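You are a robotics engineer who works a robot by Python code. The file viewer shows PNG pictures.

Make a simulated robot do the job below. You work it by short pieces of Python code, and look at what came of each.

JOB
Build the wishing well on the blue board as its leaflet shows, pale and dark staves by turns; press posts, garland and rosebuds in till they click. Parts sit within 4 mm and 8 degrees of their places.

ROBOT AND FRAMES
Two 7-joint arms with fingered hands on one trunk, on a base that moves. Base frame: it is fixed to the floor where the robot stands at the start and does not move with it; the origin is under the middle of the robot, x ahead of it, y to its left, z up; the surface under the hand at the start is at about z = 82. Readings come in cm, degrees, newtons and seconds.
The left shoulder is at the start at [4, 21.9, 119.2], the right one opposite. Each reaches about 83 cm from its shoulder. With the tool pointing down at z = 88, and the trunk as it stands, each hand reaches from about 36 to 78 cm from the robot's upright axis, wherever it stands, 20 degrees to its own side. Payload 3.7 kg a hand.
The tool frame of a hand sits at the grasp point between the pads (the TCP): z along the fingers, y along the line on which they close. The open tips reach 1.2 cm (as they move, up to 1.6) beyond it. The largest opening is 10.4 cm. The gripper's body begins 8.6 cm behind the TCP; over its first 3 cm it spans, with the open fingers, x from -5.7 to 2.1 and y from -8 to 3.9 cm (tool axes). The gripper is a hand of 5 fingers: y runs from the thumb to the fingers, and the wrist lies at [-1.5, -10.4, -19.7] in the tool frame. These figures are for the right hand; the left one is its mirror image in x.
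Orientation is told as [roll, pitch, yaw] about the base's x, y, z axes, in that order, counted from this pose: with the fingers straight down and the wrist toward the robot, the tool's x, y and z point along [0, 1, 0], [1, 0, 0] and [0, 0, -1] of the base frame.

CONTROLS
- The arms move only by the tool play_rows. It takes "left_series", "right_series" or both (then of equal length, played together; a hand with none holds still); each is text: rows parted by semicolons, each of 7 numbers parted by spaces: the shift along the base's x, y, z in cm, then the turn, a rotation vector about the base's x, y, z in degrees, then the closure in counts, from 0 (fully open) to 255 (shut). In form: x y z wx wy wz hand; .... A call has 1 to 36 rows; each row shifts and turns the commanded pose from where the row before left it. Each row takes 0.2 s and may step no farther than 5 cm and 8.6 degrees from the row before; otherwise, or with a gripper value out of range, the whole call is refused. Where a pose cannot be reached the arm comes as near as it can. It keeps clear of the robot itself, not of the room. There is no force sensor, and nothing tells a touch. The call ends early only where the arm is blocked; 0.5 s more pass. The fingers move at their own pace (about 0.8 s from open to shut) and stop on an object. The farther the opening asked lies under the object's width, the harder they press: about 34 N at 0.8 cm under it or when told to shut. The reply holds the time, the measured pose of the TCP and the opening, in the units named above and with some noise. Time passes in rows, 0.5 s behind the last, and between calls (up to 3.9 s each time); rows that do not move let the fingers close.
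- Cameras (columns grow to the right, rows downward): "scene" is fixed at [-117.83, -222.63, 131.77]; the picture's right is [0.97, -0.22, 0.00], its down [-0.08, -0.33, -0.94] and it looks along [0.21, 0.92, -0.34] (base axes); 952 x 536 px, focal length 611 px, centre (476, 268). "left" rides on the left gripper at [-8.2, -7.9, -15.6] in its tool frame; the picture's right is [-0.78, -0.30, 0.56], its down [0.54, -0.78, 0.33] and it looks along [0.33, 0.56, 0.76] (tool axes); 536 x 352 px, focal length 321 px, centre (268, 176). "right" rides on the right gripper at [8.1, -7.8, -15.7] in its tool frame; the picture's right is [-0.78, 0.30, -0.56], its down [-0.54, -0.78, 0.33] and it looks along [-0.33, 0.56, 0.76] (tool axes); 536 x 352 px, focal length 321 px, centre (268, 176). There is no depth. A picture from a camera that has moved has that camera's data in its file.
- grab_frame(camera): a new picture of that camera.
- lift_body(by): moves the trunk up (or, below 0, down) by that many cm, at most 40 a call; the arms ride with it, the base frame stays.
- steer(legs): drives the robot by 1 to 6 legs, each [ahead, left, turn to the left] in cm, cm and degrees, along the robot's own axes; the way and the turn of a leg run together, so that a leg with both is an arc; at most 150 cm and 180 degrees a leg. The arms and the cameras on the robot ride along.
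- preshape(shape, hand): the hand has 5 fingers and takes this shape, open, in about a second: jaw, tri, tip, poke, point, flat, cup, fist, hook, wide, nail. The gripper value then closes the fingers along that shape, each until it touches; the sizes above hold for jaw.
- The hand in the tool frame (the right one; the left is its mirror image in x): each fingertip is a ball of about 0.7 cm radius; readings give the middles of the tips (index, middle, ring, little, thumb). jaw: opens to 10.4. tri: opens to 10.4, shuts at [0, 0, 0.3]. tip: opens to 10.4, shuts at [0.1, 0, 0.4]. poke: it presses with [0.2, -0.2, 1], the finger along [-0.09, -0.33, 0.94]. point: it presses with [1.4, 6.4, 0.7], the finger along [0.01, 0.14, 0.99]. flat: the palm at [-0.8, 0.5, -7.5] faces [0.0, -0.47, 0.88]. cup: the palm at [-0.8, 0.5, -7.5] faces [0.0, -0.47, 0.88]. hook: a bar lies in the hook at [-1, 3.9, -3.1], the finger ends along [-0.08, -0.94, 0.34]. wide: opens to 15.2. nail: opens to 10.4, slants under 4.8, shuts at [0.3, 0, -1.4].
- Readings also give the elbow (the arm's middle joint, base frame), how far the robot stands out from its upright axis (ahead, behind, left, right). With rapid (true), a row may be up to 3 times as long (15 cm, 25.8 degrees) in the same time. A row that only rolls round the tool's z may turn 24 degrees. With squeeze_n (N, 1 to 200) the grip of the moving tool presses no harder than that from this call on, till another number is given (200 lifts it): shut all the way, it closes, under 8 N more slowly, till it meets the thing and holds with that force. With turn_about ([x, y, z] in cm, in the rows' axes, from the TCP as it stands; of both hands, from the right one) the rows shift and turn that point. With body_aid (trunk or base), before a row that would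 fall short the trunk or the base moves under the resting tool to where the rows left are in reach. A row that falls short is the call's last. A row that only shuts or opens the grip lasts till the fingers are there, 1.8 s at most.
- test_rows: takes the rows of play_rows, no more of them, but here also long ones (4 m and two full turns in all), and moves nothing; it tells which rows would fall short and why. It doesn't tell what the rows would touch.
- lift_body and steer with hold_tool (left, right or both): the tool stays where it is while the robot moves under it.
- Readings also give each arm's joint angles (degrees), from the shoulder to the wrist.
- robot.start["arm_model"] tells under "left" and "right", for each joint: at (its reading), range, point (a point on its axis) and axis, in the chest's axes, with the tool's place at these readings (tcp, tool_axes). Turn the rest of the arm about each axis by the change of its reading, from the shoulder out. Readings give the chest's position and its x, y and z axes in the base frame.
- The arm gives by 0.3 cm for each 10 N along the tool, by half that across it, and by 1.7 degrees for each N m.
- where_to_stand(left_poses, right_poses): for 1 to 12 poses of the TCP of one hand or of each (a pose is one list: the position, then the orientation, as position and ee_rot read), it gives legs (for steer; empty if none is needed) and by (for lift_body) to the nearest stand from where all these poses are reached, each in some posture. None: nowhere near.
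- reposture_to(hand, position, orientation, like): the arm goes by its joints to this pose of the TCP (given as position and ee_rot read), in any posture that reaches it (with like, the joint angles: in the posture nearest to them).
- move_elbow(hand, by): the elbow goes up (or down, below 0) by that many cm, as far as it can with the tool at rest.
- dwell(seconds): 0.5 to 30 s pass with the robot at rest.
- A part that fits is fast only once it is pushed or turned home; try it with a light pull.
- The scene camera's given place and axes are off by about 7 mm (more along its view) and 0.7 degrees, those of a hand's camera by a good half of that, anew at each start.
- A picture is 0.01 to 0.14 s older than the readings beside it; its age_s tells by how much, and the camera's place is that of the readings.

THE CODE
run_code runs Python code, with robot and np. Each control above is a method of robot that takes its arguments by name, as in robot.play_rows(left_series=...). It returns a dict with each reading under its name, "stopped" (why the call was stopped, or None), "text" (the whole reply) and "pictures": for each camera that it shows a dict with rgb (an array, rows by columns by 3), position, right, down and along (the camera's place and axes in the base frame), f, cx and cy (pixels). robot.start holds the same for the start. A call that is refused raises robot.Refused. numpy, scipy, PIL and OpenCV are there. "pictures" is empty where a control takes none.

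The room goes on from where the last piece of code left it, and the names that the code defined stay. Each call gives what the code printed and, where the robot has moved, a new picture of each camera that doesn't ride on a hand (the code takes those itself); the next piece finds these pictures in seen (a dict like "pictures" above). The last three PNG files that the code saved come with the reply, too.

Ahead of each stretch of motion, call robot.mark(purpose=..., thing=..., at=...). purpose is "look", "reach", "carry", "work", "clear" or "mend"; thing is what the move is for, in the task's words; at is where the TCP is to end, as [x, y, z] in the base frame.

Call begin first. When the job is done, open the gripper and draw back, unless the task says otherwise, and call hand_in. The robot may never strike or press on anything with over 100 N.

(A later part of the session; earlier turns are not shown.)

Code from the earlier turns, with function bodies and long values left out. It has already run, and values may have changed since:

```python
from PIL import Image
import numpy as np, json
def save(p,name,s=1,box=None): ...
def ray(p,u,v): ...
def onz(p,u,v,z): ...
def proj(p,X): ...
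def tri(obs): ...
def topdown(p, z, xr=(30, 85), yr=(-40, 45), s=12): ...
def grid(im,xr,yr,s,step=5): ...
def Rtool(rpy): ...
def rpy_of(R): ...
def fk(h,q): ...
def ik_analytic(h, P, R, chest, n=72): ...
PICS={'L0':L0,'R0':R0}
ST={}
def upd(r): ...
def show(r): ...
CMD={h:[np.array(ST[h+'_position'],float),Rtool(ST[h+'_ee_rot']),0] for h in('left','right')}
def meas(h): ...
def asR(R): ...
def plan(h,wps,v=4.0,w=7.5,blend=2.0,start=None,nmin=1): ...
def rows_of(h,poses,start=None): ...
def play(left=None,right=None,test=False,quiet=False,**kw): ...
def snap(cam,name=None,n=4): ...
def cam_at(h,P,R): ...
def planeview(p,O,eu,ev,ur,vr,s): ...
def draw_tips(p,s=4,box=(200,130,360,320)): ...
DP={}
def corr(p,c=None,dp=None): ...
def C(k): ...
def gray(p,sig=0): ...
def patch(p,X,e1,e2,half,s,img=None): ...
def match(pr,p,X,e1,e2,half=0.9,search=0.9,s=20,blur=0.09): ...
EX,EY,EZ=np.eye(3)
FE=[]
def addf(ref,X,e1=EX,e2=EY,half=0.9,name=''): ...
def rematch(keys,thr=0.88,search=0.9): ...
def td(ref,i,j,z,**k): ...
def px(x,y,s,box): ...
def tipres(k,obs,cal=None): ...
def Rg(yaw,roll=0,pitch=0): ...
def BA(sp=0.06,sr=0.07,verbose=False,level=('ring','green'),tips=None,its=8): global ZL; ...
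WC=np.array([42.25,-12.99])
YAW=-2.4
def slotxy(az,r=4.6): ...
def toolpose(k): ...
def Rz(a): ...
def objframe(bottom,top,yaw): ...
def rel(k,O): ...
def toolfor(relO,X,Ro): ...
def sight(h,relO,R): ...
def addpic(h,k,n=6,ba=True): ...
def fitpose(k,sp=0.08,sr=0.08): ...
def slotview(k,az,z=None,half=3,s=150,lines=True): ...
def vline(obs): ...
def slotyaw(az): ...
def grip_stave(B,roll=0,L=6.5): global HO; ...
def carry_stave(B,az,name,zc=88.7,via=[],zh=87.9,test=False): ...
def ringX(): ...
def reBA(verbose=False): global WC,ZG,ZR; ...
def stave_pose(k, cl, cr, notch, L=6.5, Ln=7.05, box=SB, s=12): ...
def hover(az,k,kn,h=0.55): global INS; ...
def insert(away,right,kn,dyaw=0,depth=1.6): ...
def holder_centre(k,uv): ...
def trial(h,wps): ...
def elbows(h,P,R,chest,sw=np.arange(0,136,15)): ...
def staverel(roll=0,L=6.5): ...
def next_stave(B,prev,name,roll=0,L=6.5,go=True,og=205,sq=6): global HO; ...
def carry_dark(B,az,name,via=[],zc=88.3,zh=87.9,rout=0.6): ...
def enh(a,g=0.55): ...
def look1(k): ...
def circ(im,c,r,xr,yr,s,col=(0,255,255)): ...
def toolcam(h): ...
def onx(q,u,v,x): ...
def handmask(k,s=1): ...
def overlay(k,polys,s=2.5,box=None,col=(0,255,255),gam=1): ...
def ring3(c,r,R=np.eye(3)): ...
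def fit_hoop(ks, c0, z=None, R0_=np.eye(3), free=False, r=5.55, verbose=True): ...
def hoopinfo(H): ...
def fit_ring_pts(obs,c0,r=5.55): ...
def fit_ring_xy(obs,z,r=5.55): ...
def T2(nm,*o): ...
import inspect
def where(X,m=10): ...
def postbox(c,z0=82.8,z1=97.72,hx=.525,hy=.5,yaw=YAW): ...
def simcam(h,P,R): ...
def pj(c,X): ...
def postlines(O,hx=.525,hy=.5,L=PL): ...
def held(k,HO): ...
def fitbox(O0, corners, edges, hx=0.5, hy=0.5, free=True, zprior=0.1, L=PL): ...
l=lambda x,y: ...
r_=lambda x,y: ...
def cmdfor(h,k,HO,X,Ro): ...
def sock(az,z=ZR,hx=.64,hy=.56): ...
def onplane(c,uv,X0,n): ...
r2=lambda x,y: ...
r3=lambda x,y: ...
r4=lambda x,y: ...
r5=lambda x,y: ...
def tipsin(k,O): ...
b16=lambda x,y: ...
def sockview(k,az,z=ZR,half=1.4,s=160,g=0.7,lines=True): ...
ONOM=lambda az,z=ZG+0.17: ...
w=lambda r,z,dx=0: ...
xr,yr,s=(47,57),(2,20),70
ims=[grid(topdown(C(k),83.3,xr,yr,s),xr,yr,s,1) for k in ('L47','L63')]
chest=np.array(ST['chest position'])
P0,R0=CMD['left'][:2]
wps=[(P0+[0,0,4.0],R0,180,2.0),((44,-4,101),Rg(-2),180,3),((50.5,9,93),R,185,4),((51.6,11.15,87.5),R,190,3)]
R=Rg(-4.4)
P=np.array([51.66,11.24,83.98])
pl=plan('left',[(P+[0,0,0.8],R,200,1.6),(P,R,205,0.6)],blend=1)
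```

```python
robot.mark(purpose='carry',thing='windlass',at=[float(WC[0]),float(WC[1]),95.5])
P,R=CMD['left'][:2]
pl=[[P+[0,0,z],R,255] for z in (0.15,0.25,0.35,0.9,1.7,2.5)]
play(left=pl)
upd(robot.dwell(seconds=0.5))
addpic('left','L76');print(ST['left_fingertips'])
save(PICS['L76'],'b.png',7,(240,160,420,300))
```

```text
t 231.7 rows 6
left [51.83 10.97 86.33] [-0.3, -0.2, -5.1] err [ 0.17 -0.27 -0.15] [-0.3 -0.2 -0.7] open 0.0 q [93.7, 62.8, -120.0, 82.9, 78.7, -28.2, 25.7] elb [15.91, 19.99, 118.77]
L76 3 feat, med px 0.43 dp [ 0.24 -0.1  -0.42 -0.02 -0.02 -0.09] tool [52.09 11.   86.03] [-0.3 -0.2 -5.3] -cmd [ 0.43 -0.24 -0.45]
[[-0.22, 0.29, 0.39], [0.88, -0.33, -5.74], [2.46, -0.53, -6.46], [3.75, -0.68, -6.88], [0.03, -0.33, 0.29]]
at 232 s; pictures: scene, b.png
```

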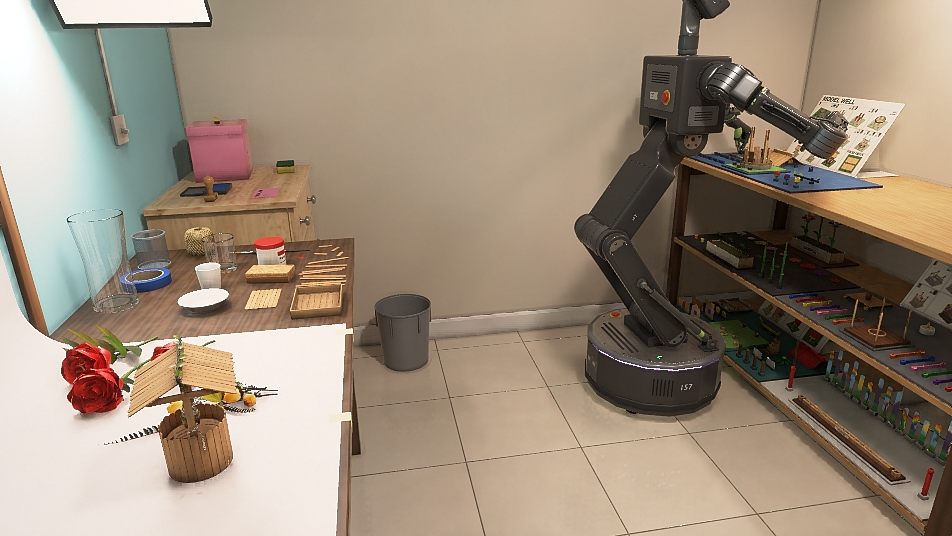

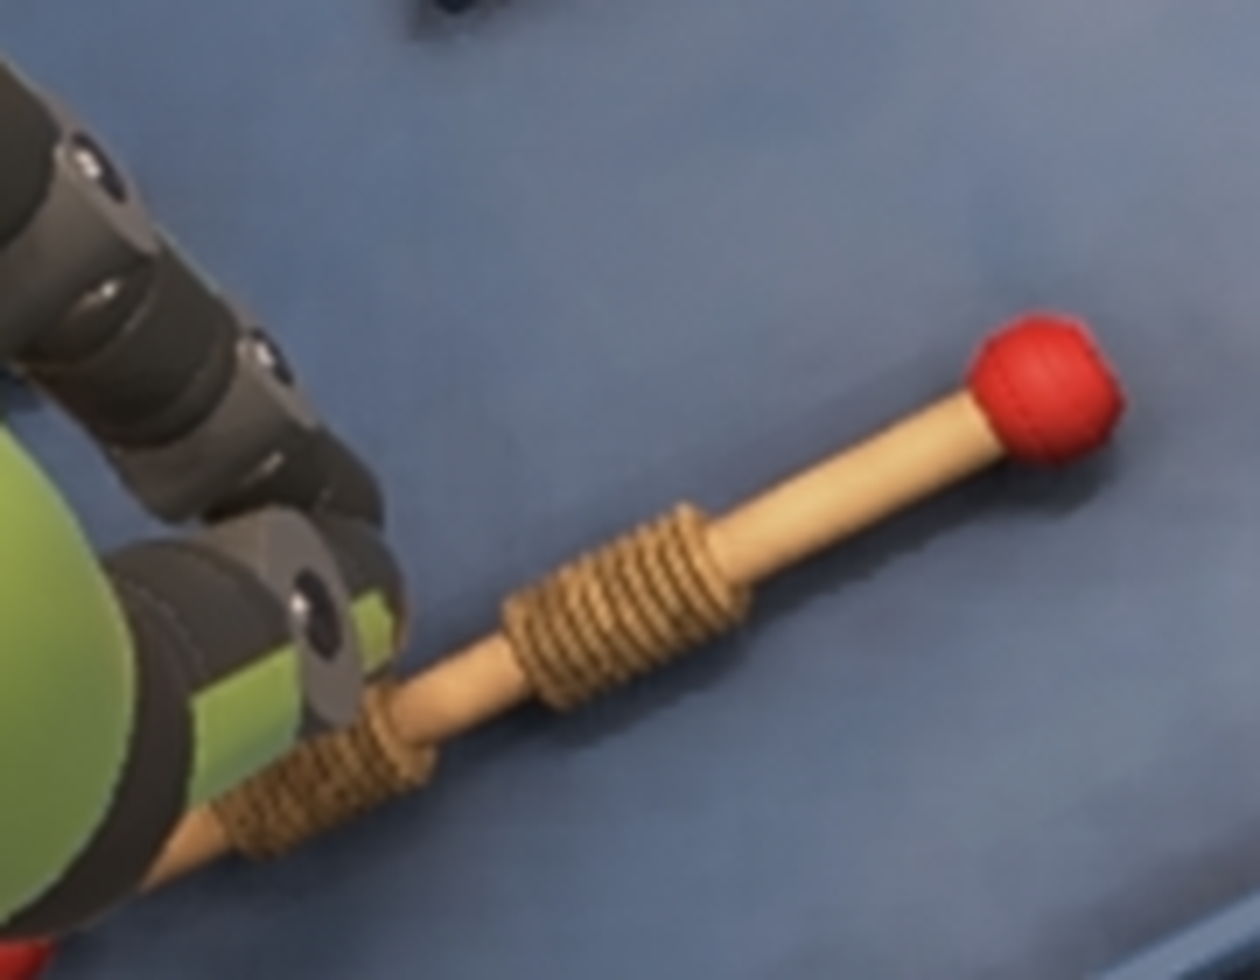

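```python
for k in ('L75','L76'): DP[k]=np.zeros(6)
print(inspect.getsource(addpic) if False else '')
robot.mark(purpose='mend',thing='windlass',at=[52,11,82.5])
upd(robot.preshape(shape='nail',hand='left'));CMD['left'][2]=0
print(ST['left_fingertips'],ST['left_opening'])
P,R=CMD['left'][:2]
play(left=[[P,R,205]])
upd(robot.dwell(seconds=0.5))
snap('left','L77');DP['L77']=np.zeros(6);print(ST['left_fingertips'],ST['left_opening'],toolpose('L77')[0])
save(PICS['L77'],'a.png',2.5)
Image.fromarray(grid(topdown(C('L77'),83.38,xr,yr,s),xr,yr,s,1)).save('b.png')
```

```text
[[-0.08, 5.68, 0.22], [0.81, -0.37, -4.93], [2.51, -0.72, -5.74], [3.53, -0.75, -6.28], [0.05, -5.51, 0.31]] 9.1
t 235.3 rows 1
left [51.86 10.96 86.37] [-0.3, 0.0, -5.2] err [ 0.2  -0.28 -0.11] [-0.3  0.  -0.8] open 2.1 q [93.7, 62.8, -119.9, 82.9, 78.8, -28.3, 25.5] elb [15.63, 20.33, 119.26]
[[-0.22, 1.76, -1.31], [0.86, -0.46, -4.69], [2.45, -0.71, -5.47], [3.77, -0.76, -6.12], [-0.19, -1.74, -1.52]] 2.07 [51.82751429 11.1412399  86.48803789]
at 236 s; pictures: scene, a.png, b.png
```

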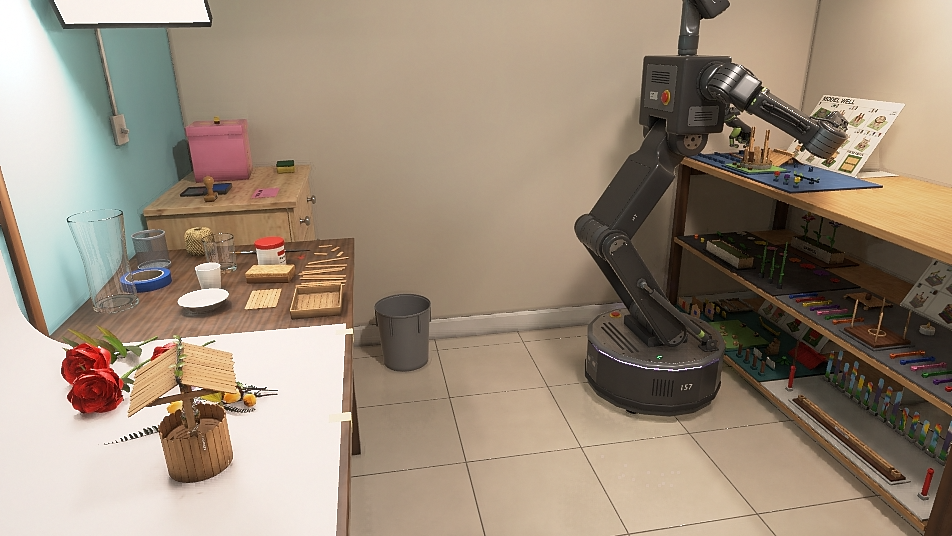

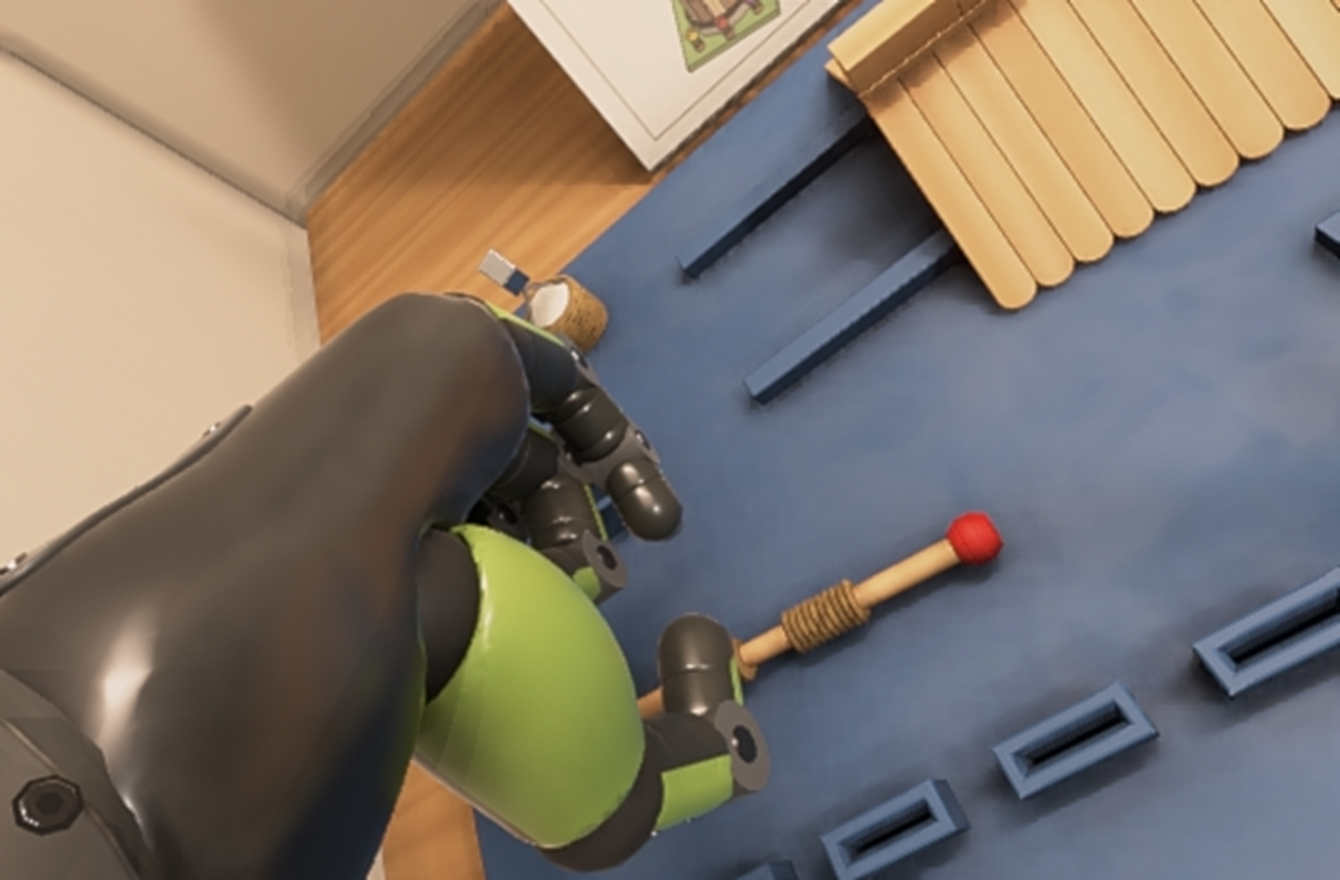

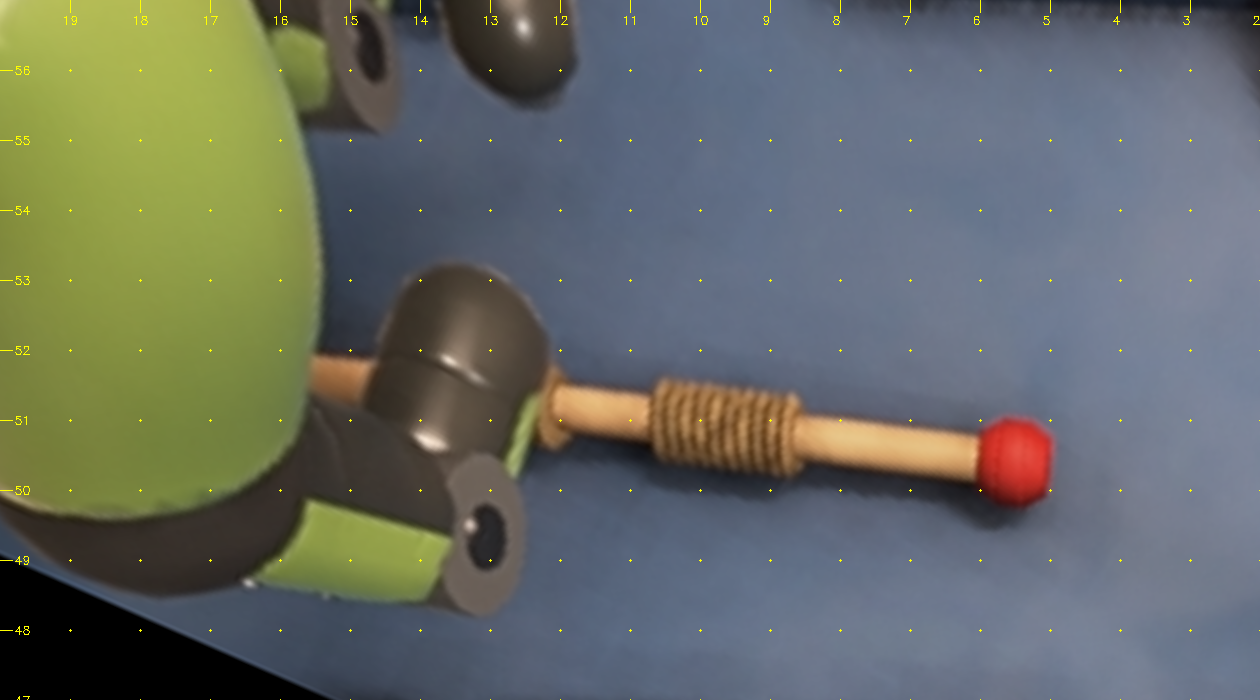

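```python
FE[:]=[f_ for f_ in FE if f_['name']!='knob']
def newfeat(ref,uv,z,keys,half=1.0,name='fix'):
    X=onz(C(ref),*uv,z);addf(ref,X,half=half,name=name);f_=FE[-1];f_['obs'][ref]=f_['uv']
    for it in range(2):
        for k in keys:
            if k==ref: continue
            u,sc=match(C(ref),C(k),f_['X'],EX,EY,half,0.6)
            if sc>0.88: f_['obs'][k]=u
            else: f_['obs'].pop(k,None)
        if len(f_['obs'])>2:
            f_['X'],e=tri([(C(k),*u) for k,u in f_['obs'].items()])
    print(name,f_['X'].round(2),len(f_['obs']),np.abs(e).max().round(2) if len(f_['obs'])>2 else None)
fitpose('L73')
keys=['L46','L45','L41','L49','L65','L66','L71','L47','L63','L48','L64','L73']
for uv,z in (((1270,635),84.0),((1075,742),84.0),((903,828),84.0),((665,185),82.5),((1015,320),83.2),((1165,228),83.2),((1300,150),83.2),((770,405),83.1),((700,280),83.1)):
    newfeat('L73',(uv[0]/2.5,uv[1]/2.5),z,keys)
for k in ('L74','L75','L76','L77'):
    DP[k]=np.zeros(6);rematch([k]);fitpose(k)
Image.fromarray(grid(topdown(C('L77'),83.38,xr,yr,s),xr,yr,s,1)).save('b.png')
```

```text
L73 3 feat, med px 0.48 dp [ 0.16 -0.02 -0.25 -0.   -0.02 -0.06] tool [51.91 10.87 87.27] [-0.3 -0.2 -5.3] -cmd [ 0.31 -0.28 -0.23]
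fix [45.8   1.93 84.  ] 1 None
fix [45.73  6.16 83.93] 2 None
fix [46.07 10.19 84.  ] 1 None
fix [70.27  6.74 82.18] 5 0.7
fix [55.    1.11 83.2 ] 1 None
fix [54.58 -2.95 82.94] 5 2.0
fix [54.07 -5.85 83.2 ] 1 None
fix [57.83  7.8  83.1 ] 1 None
fix [63.89  7.51 83.1 ] 1 None
L74 6 feat, med px 0.18 dp [ 0.02 -0.04 -0.01 -0.   -0.03 -0.22] tool [52.01 10.95 84.05] [-0.3 -0.2 -5.5] -cmd [ 0.35 -0.29  0.07]
L75 9 feat, med px 0.20 dp [ 0.08  0.01 -0.15 -0.02  0.02 -0.33] tool [52.24 10.88 84.1 ] [-0.3 -0.5 -5.6] -cmd [ 0.58 -0.36  0.12]
L76 9 feat, med px 0.29 dp [ 0.04 -0.07 -0.17 -0.02  0.01 -0.27] tool [51.91 11.   86.28] [-0.3 -0.2 -5.5] -cmd [ 0.25 -0.24 -0.2 ]
L77 9 feat, med px 0.23 dp [ 0.03 -0.06 -0.15 -0.02  0.01 -0.29] tool [51.9  11.03 86.33] [-0.3 -0.1 -5.5] -cmd [ 0.24 -0.21 -0.15]
at 236 s; pictures: b.png
```

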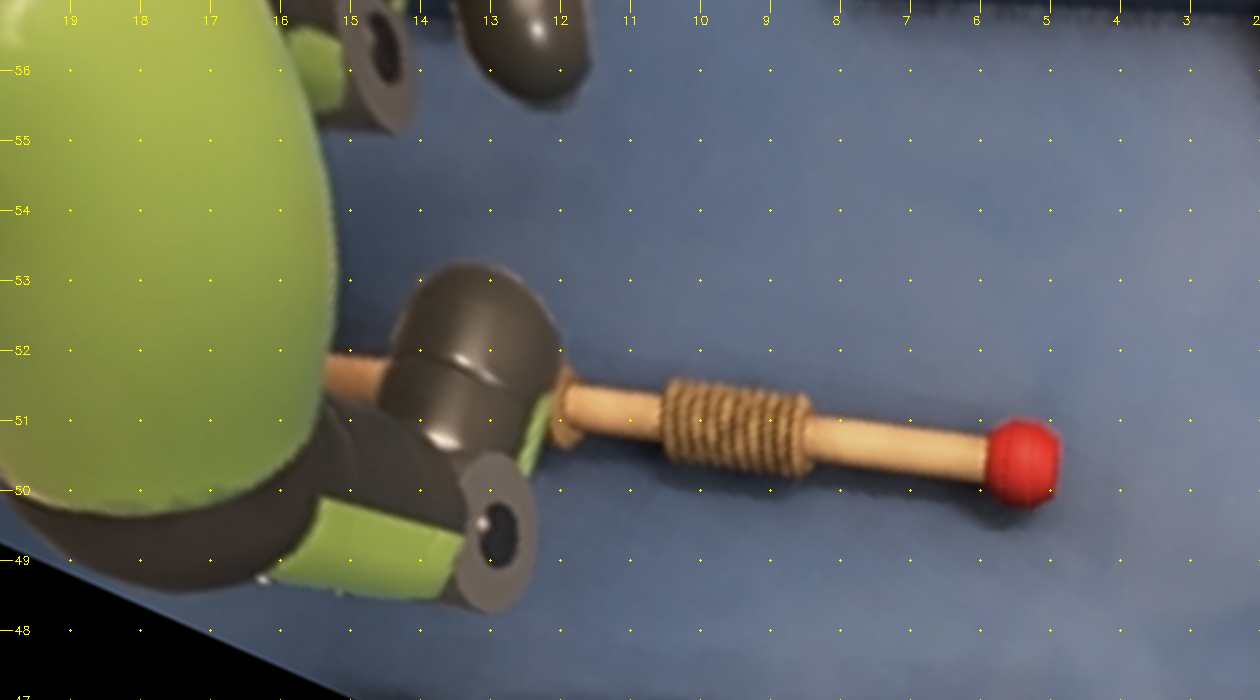

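```python
robot.mark(purpose='reach',thing='windlass',at=[51.15,11.4,82.0])
R=Rg(-6.7);P=np.array([50.85,11.66,81.9])
play(left=plan('left',[(P+[0,0,1.6],R,205,1.5),(P+[0,0,0.5],R,207,0.8),(P,R,207,0.4)],blend=1))
addpic('left','L78');print(ST['left_fingertips'])
save(PICS['L78'],'a.png',7,(230,160,410,300))
```

```text
t 237.2 rows 6
left [51.28 11.41 82.2 ] [-0.5, -0.2, -7.0] err [ 0.43 -0.25  0.3 ] [-0.5 -0.1 -0.3] open 1.94 q [85.7, 60.9, -119.0, 77.9, 80.6, -21.1, 21.3] elb [16.67, 19.08, 117.62]
L78 7 feat, med px 0.50 dp [ 0.06  0.08 -0.12 -0.08  0.11 -0.22] tool [51.34 11.46 82.12] [-0.5 -0.2 -7.2] -cmd [ 0.49 -0.2   0.22]
[[-0.31, 1.67, -1.4], [0.86, -0.46, -4.69], [2.45, -0.71, -5.47], [3.77, -0.76, -6.12], [-0.24, -1.75, -1.47]]
at 237 s; pictures: scene, a.png
```

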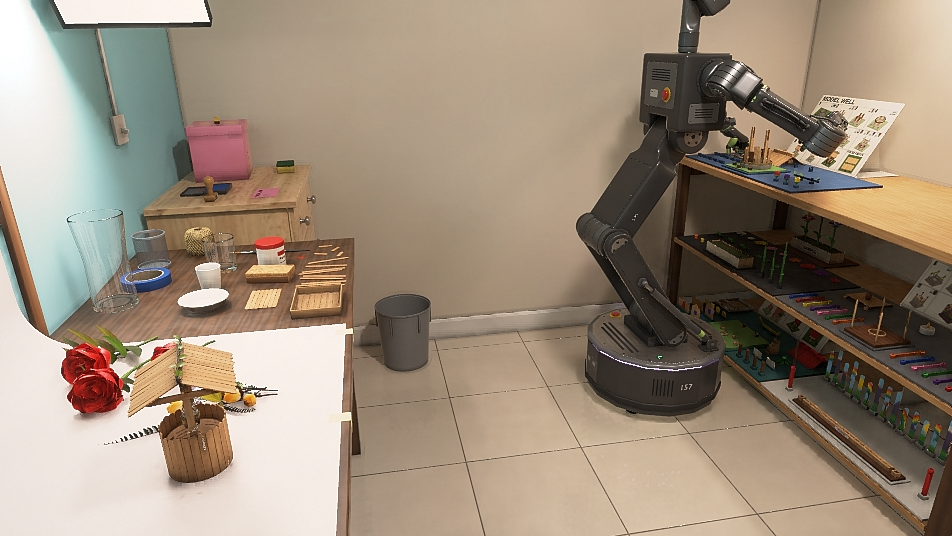

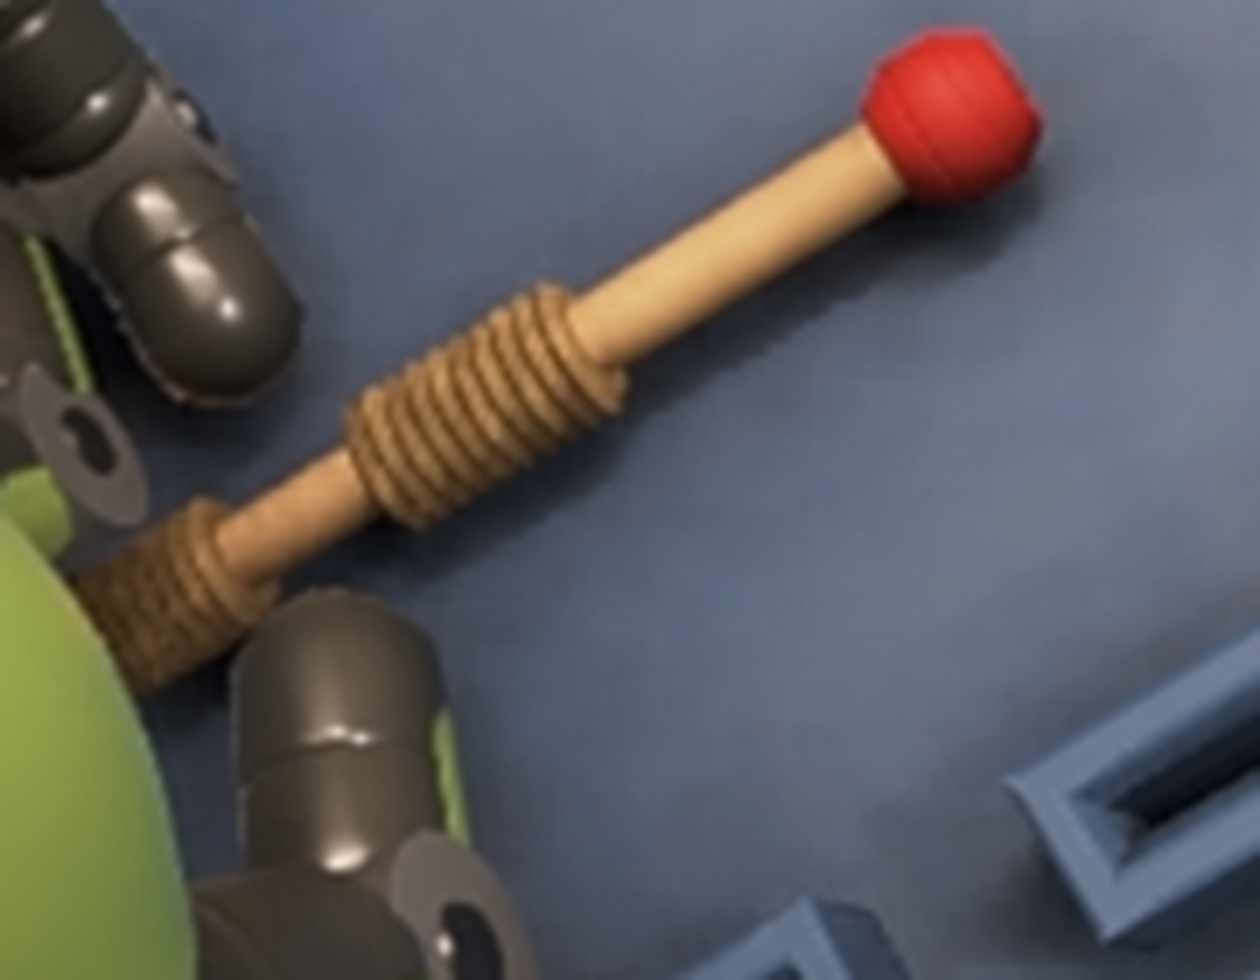

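```python
P,R=CMD['left'][:2]
play(left=[[P,R,255]],squeeze_n=5)
addpic('left','L79');print(ST['left_fingertips'],ST['chest position'],ST['right_position'])
save(PICS['L79'],'a.png',7,(230,160,410,300))
robot.mark(purpose='carry',thing='windlass',at=[float(WC[0]),float(WC[1]),94.5])
play(left=[[P+[0,0,z],R,255] for z in (0.8,1.6,2.4,3.2)])
addpic('left','L80');print(ST['left_fingertips'])
save(PICS['L80'],'b.png',7,(230,160,410,300))
```

```text
t 237.9 rows 1
left [51.33 11.41 82.2 ] [-0.5, -0.4, -7.0] err [ 0.48 -0.25  0.3 ] [-0.5 -0.3 -0.3] open 1.11 q [85.7, 60.8, -119.0, 77.9, 80.5, -21.0, 21.4] elb [16.67, 19.08, 117.62]
L79 7 feat, med px 0.52 dp [ 0.05  0.06 -0.13 -0.08  0.1  -0.2 ] tool [51.38 11.45 82.11] [-0.5 -0.3 -7.1] -cmd [ 0.53 -0.21  0.21]
[[-0.35, 1.11, -1.36], [0.86, -0.46, -4.69], [2.45, -0.71, -5.47], [3.77, -0.76, -6.12], [-0.25, -1.21, -1.47]] [-4.22, -29.29, 119.78] [47.03, -30.42, 94.9]
t 239.2 rows 4
left [51.09 11.3  85.  ] [-0.4, 0.0, -7.5] err [ 0.24 -0.36 -0.1 ] [-0.4  0.  -0.8] open 0.28 q [91.2, 63.7, -118.6, 82.3, 81.8, -26.6, 19.6] elb [15.54, 20.49, 118.44]
L80 10 feat, med px 0.27 dp [ 0.03  0.06 -0.04 -0.03  0.03 -0.22] tool [51.13 11.35 84.93] [-0.4  0.1 -7.7] -cmd [ 0.28 -0.31 -0.17]
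[[-0.48, 0.59, -1.37], [0.77, -0.36, -5.5], [2.48, -0.7, -6.19], [3.58, -0.7, -6.68], [-0.32, -0.99, -1.68]]
at 239 s; pictures: scene, a.png, b.png
```

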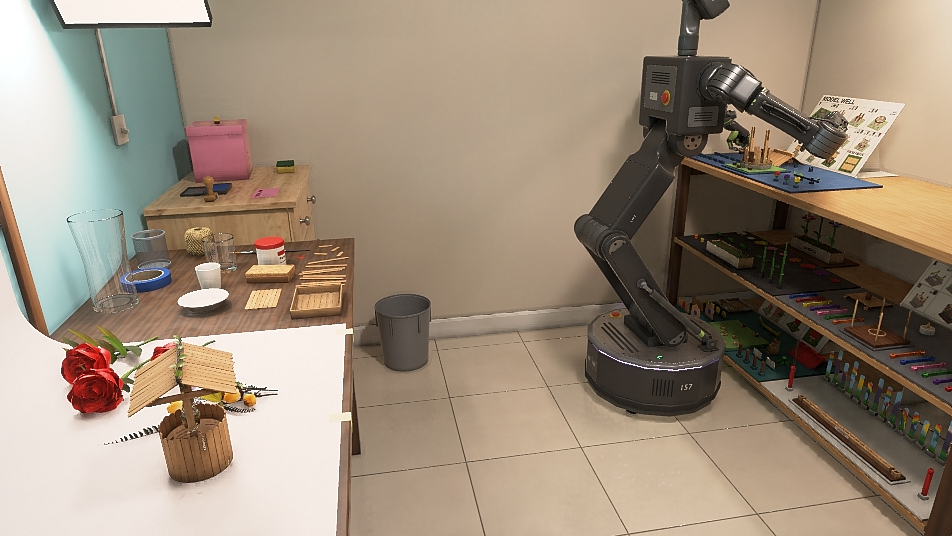

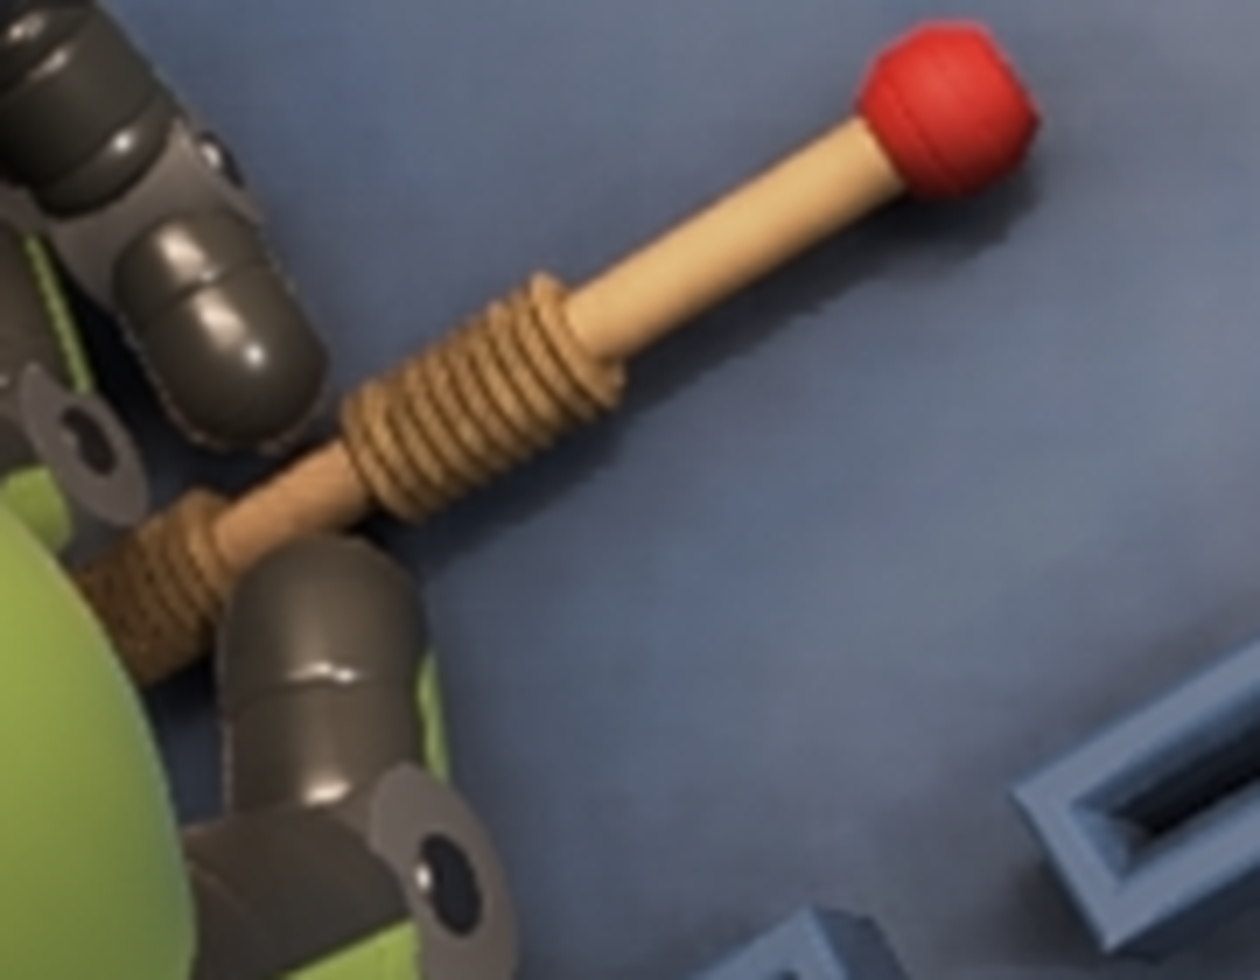

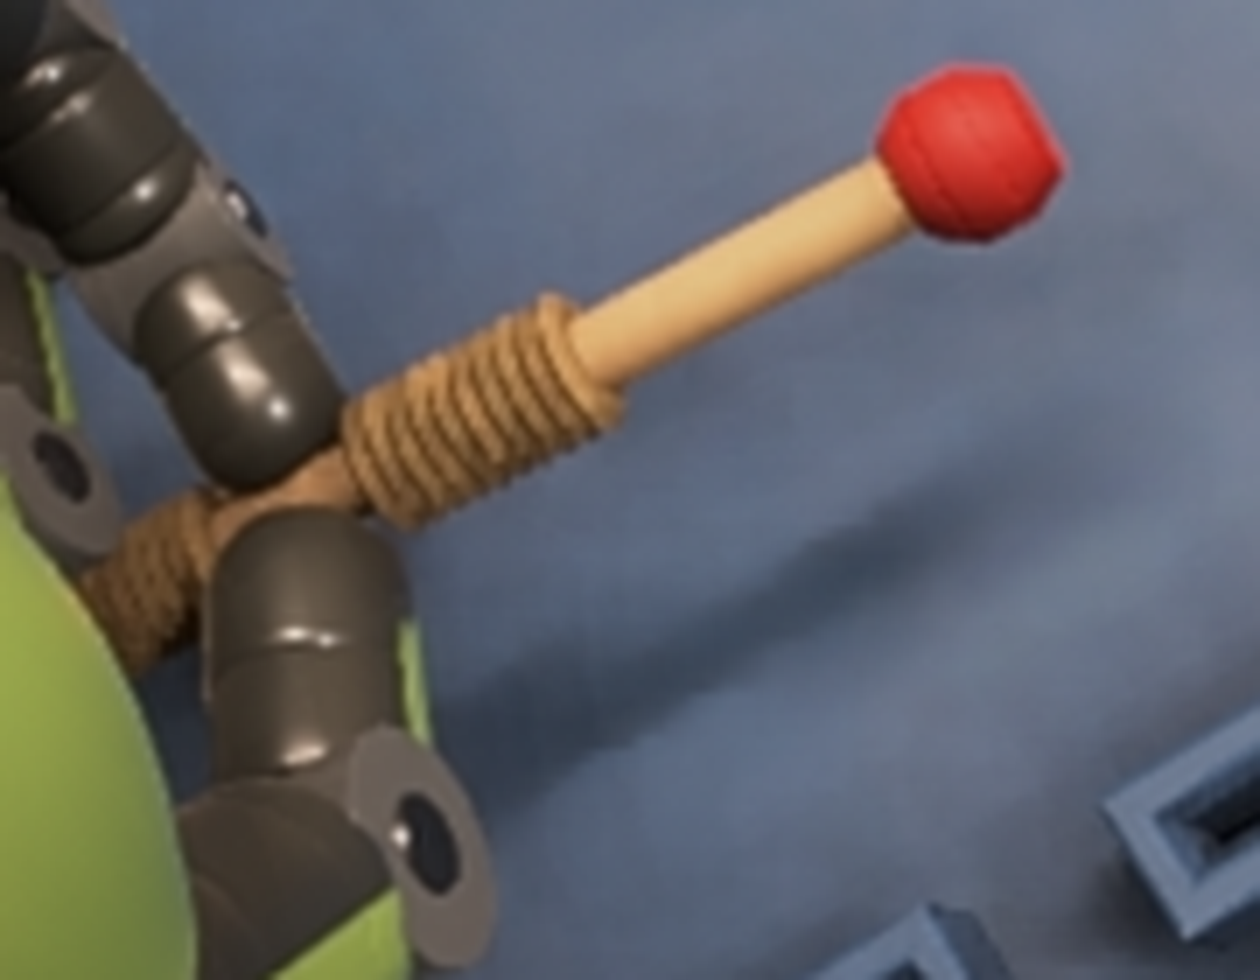

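```python
def rodest(k,mid_uv,knob_uv,zmid=-1.35):
    P,R=toolpose(k);M=onplane(C(k),mid_uv,P+R@[0,0,zmid],R[:,2])
    o,d=ray(C(k),*knob_uv);b=d@(o-M);t=[-b+sg*np.sqrt(b*b-((o-M)@(o-M)-5.83**2)) for sg in(1,-1)]
    for tt in t:
        a=(M-(o+tt*d))/5.83;print('mid',M.round(2),'tool',(R.T@(M-P)).round(2),'yaw %.1f rise(left) %.1f'%(np.degrees(np.arctan2(-a[0],a[1])),np.degrees(np.arcsin(a[2]))))
b7=lambda x,y:px(x,y,7,(230,160))
rodest('L78',b7(300,505),b7(952,115),-1.26)
rodest('L80',b7(295,500),b7(970,152))
```

```text
mid [51.18 11.1  83.38] tool [-0.39 -0.1  -1.26] yaw -2.0 rise(left) 11.5
mid [51.18 11.1  83.38] tool [-0.39 -0.1  -1.26] yaw -9.0 rise(left) -2.1
mid [50.99 10.97 86.29] tool [-0.4  -0.09 -1.35] yaw -4.7 rise(left) 15.4
mid [50.99 10.97 86.29] tool [-0.4  -0.09 -1.35] yaw -13.4 rise(left) -2.6
at 239 s; pictures: none, as the robot has not moved
```

```python
R=Rg(2.7);P0=CMD['left'][0]
wps=[(P0+[-0.5,-0.5,5],Rg(-5),255,2.5),((47.5,5,98.5),Rg(-1),255,3.2),((43.5,-4,100.6),R,255,3),((42.25,-12.2,99.9),R,255,2.4)]
play(left=plan('left',wps,blend=2.5))
upd(robot.dwell(seconds=0.5))
addpic('left','L81');addpic('right','R40');print(ST['left_fingertips'],ST['stands out'])
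save(PICS['L81'],'a.png',2.5);save(PICS['R40'],'b.png',8,(140,0,290,130))
```

```text
t 242.5 rows 14
left [ 42.43 -12.46  99.95] [-0.1, -0.1, 1.9] err [ 0.18 -0.26  0.05] [-0.1 -0.1 -0.8] open 0.19 q [107.7, 49.5, -109.7, 123.6, 58.4, -71.0, 83.9] elb [20.67, 15.38, 125.28]
L81 61 feat, med px 0.05 dp [-0.02  0.   -0.04 -0.05  0.03  0.02] tool [ 42.51 -12.46  99.92] [-0.2 -0.   1.9] -cmd [ 0.26 -0.26  0.02]
R40 11 feat, med px 0.20 dp [-0.07 -0.1  -0.02 -0.04  0.   -0.03] tool [ 47.04 -30.43  94.92] [ -0.2 -35.2  69.8] -cmd [ 0.12 -0.11  0.31]
[[-0.48, 0.59, -1.37], [0.86, -0.28, -5.67], [2.56, -0.47, -6.39], [3.68, -0.58, -6.95], [-0.29, -1.14, -1.49]] [56.5, 32.3, 51.9, 48.3]
at 243 s; pictures: scene, a.png, b.png
```

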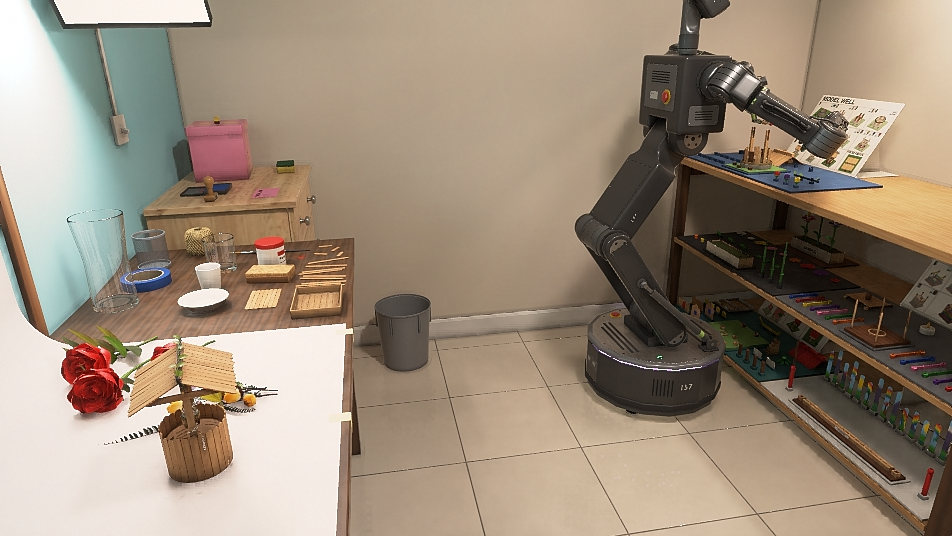

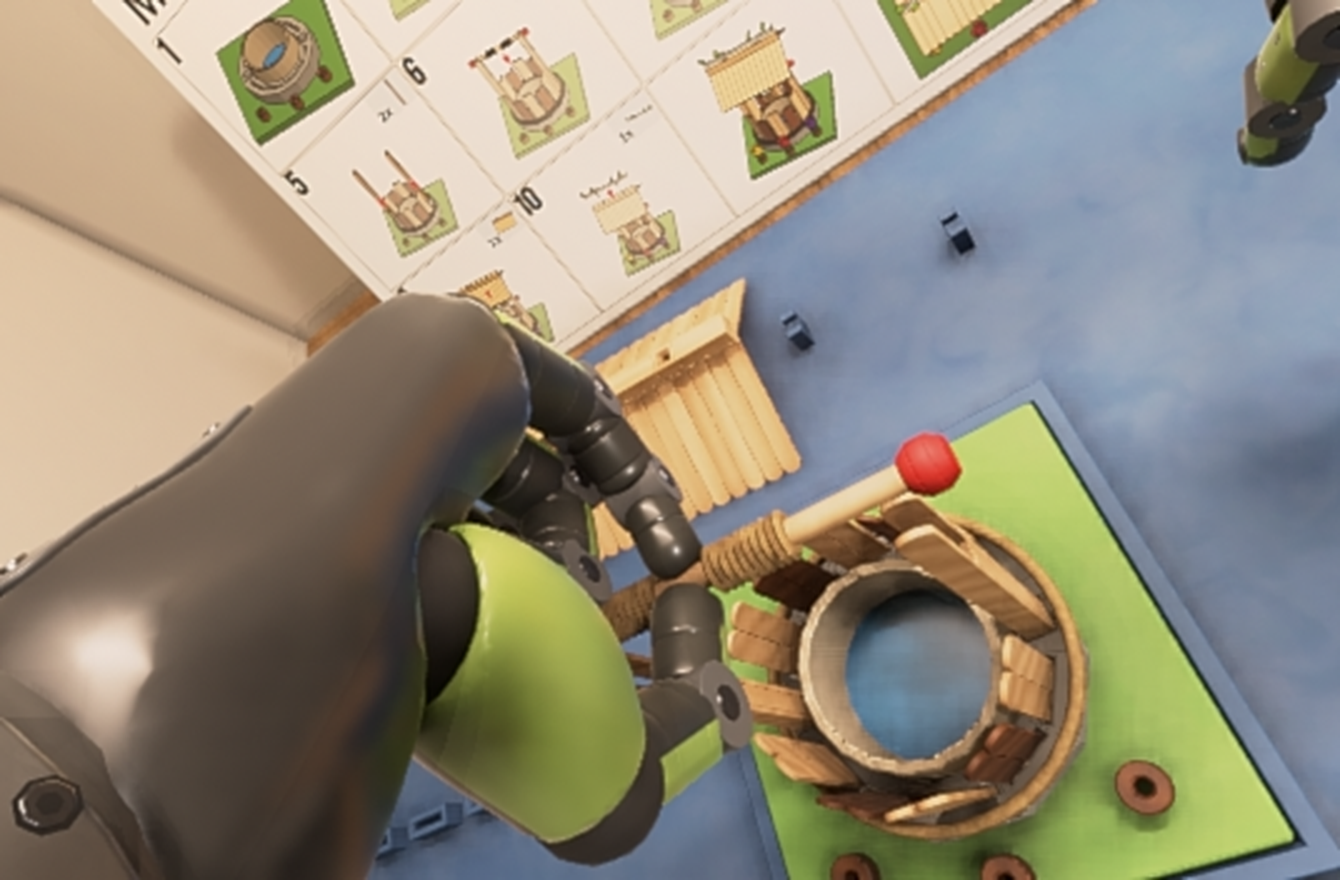

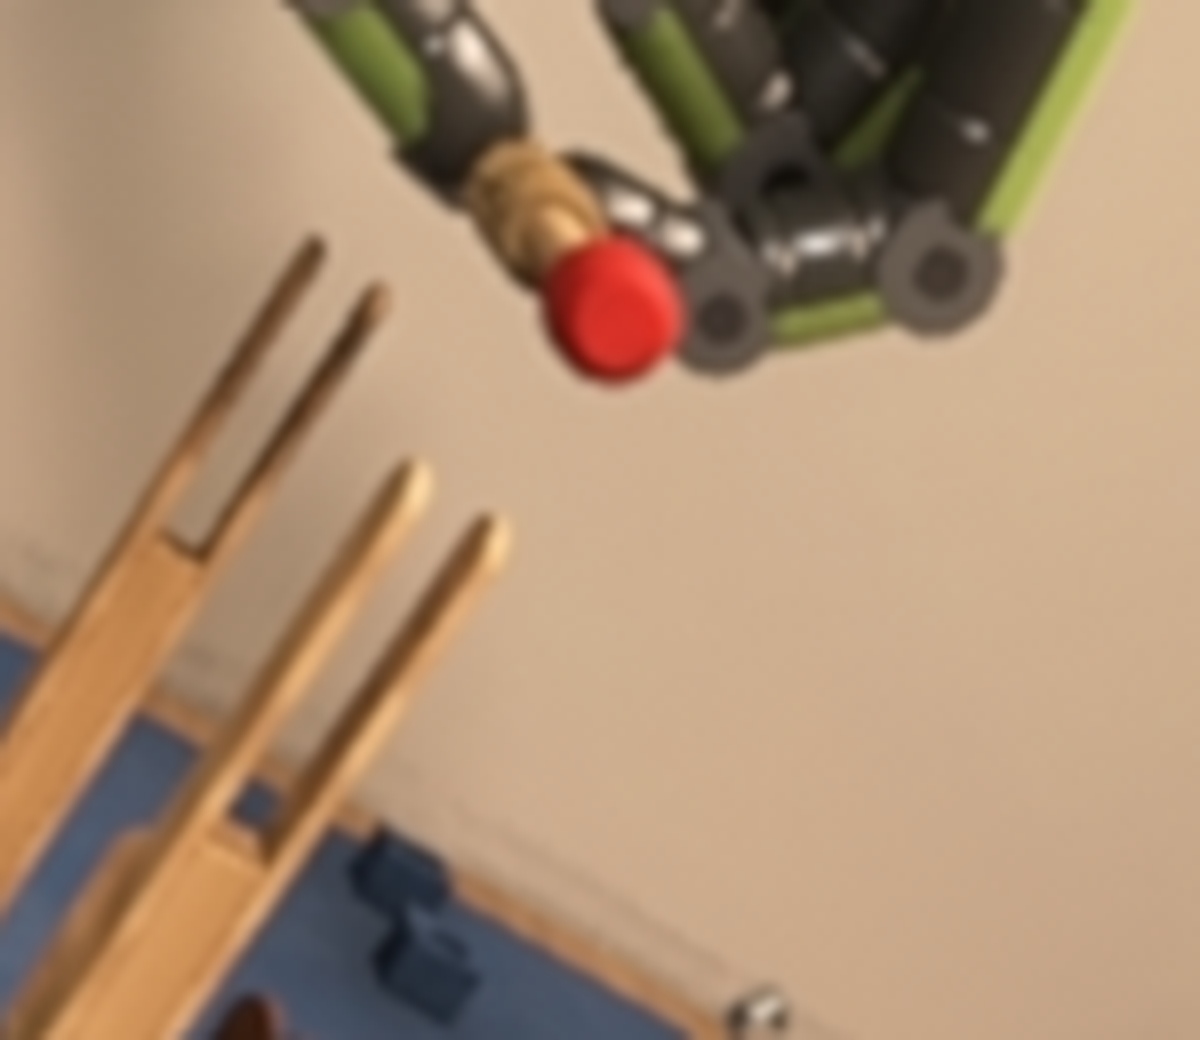

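```python
def windlines(M,a):
    a=np.array(a)/np.linalg.norm(a);e1=np.cross(a,EZ);e1/=np.linalg.norm(e1);e2=np.cross(e1,a);t=np.linspace(0,2*np.pi,25)
    ring=lambda s,r:np.array([M+a*s+r*(e1*np.cos(q)+e2*np.sin(q)) for q in t])
    return [np.array([M-6.3*a,M+6.3*a])]+[ring(s,.54) for s in(-2.7,-.7,.7,2.7)]+[ring(s,.6) for s in(-5.83,5.83)]
def forks():
    L=[]
    for az in(90,-90):
        c=np.array([*slotxy(az),0]);ex=Rz(YAW)@EX;ey=Rz(YAW)@EY
        for sx in(-.44,.44): L+=[np.array([c+sx*ex+[0,0,94.55],c+sx*ex+[0,0,98.7]])]
    return L
BW=(235,165,395,265);BRW=(140,0,290,130)
K=T2('knob',('L81',928,463,2.5,(0,0)),('R40',612,312,8,BRW))
Cc=T2('coil',('L81',748,548,2.5,(0,0)),('R40',533,208,8,BRW))
P,R=toolpose('L81');M=P+R@[-0.4,-0.25,-1.35];print(M,(M-K)/np.linalg.norm(M-K),np.linalg.norm(M-K),(Cc-K)/np.linalg.norm(Cc-K))
Image.fromarray(overlay('L81',windlines(M,M-K)+forks(),8,BW)).save('a.png')
Image.fromarray(overlay('R40',windlines(M,M-K)+forks(),8,BRW)).save('b.png')
```

```text
knob [ 41.98 -18.65 101.13] [(0.1, 0.5), (0.4, 0.1)]
coil [ 42.24 -14.54 101.12] [(0.5, 1.8), (1.2, 0.4)]
[ 42.27557751 -12.8629198  101.26755039] [0.05043996 0.99843584 0.02411815] 5.7972077284924 [ 6.13303406e-02  9.98117184e-01 -8.21913085e-04]
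at 243 s; pictures: a.png, b.png
```

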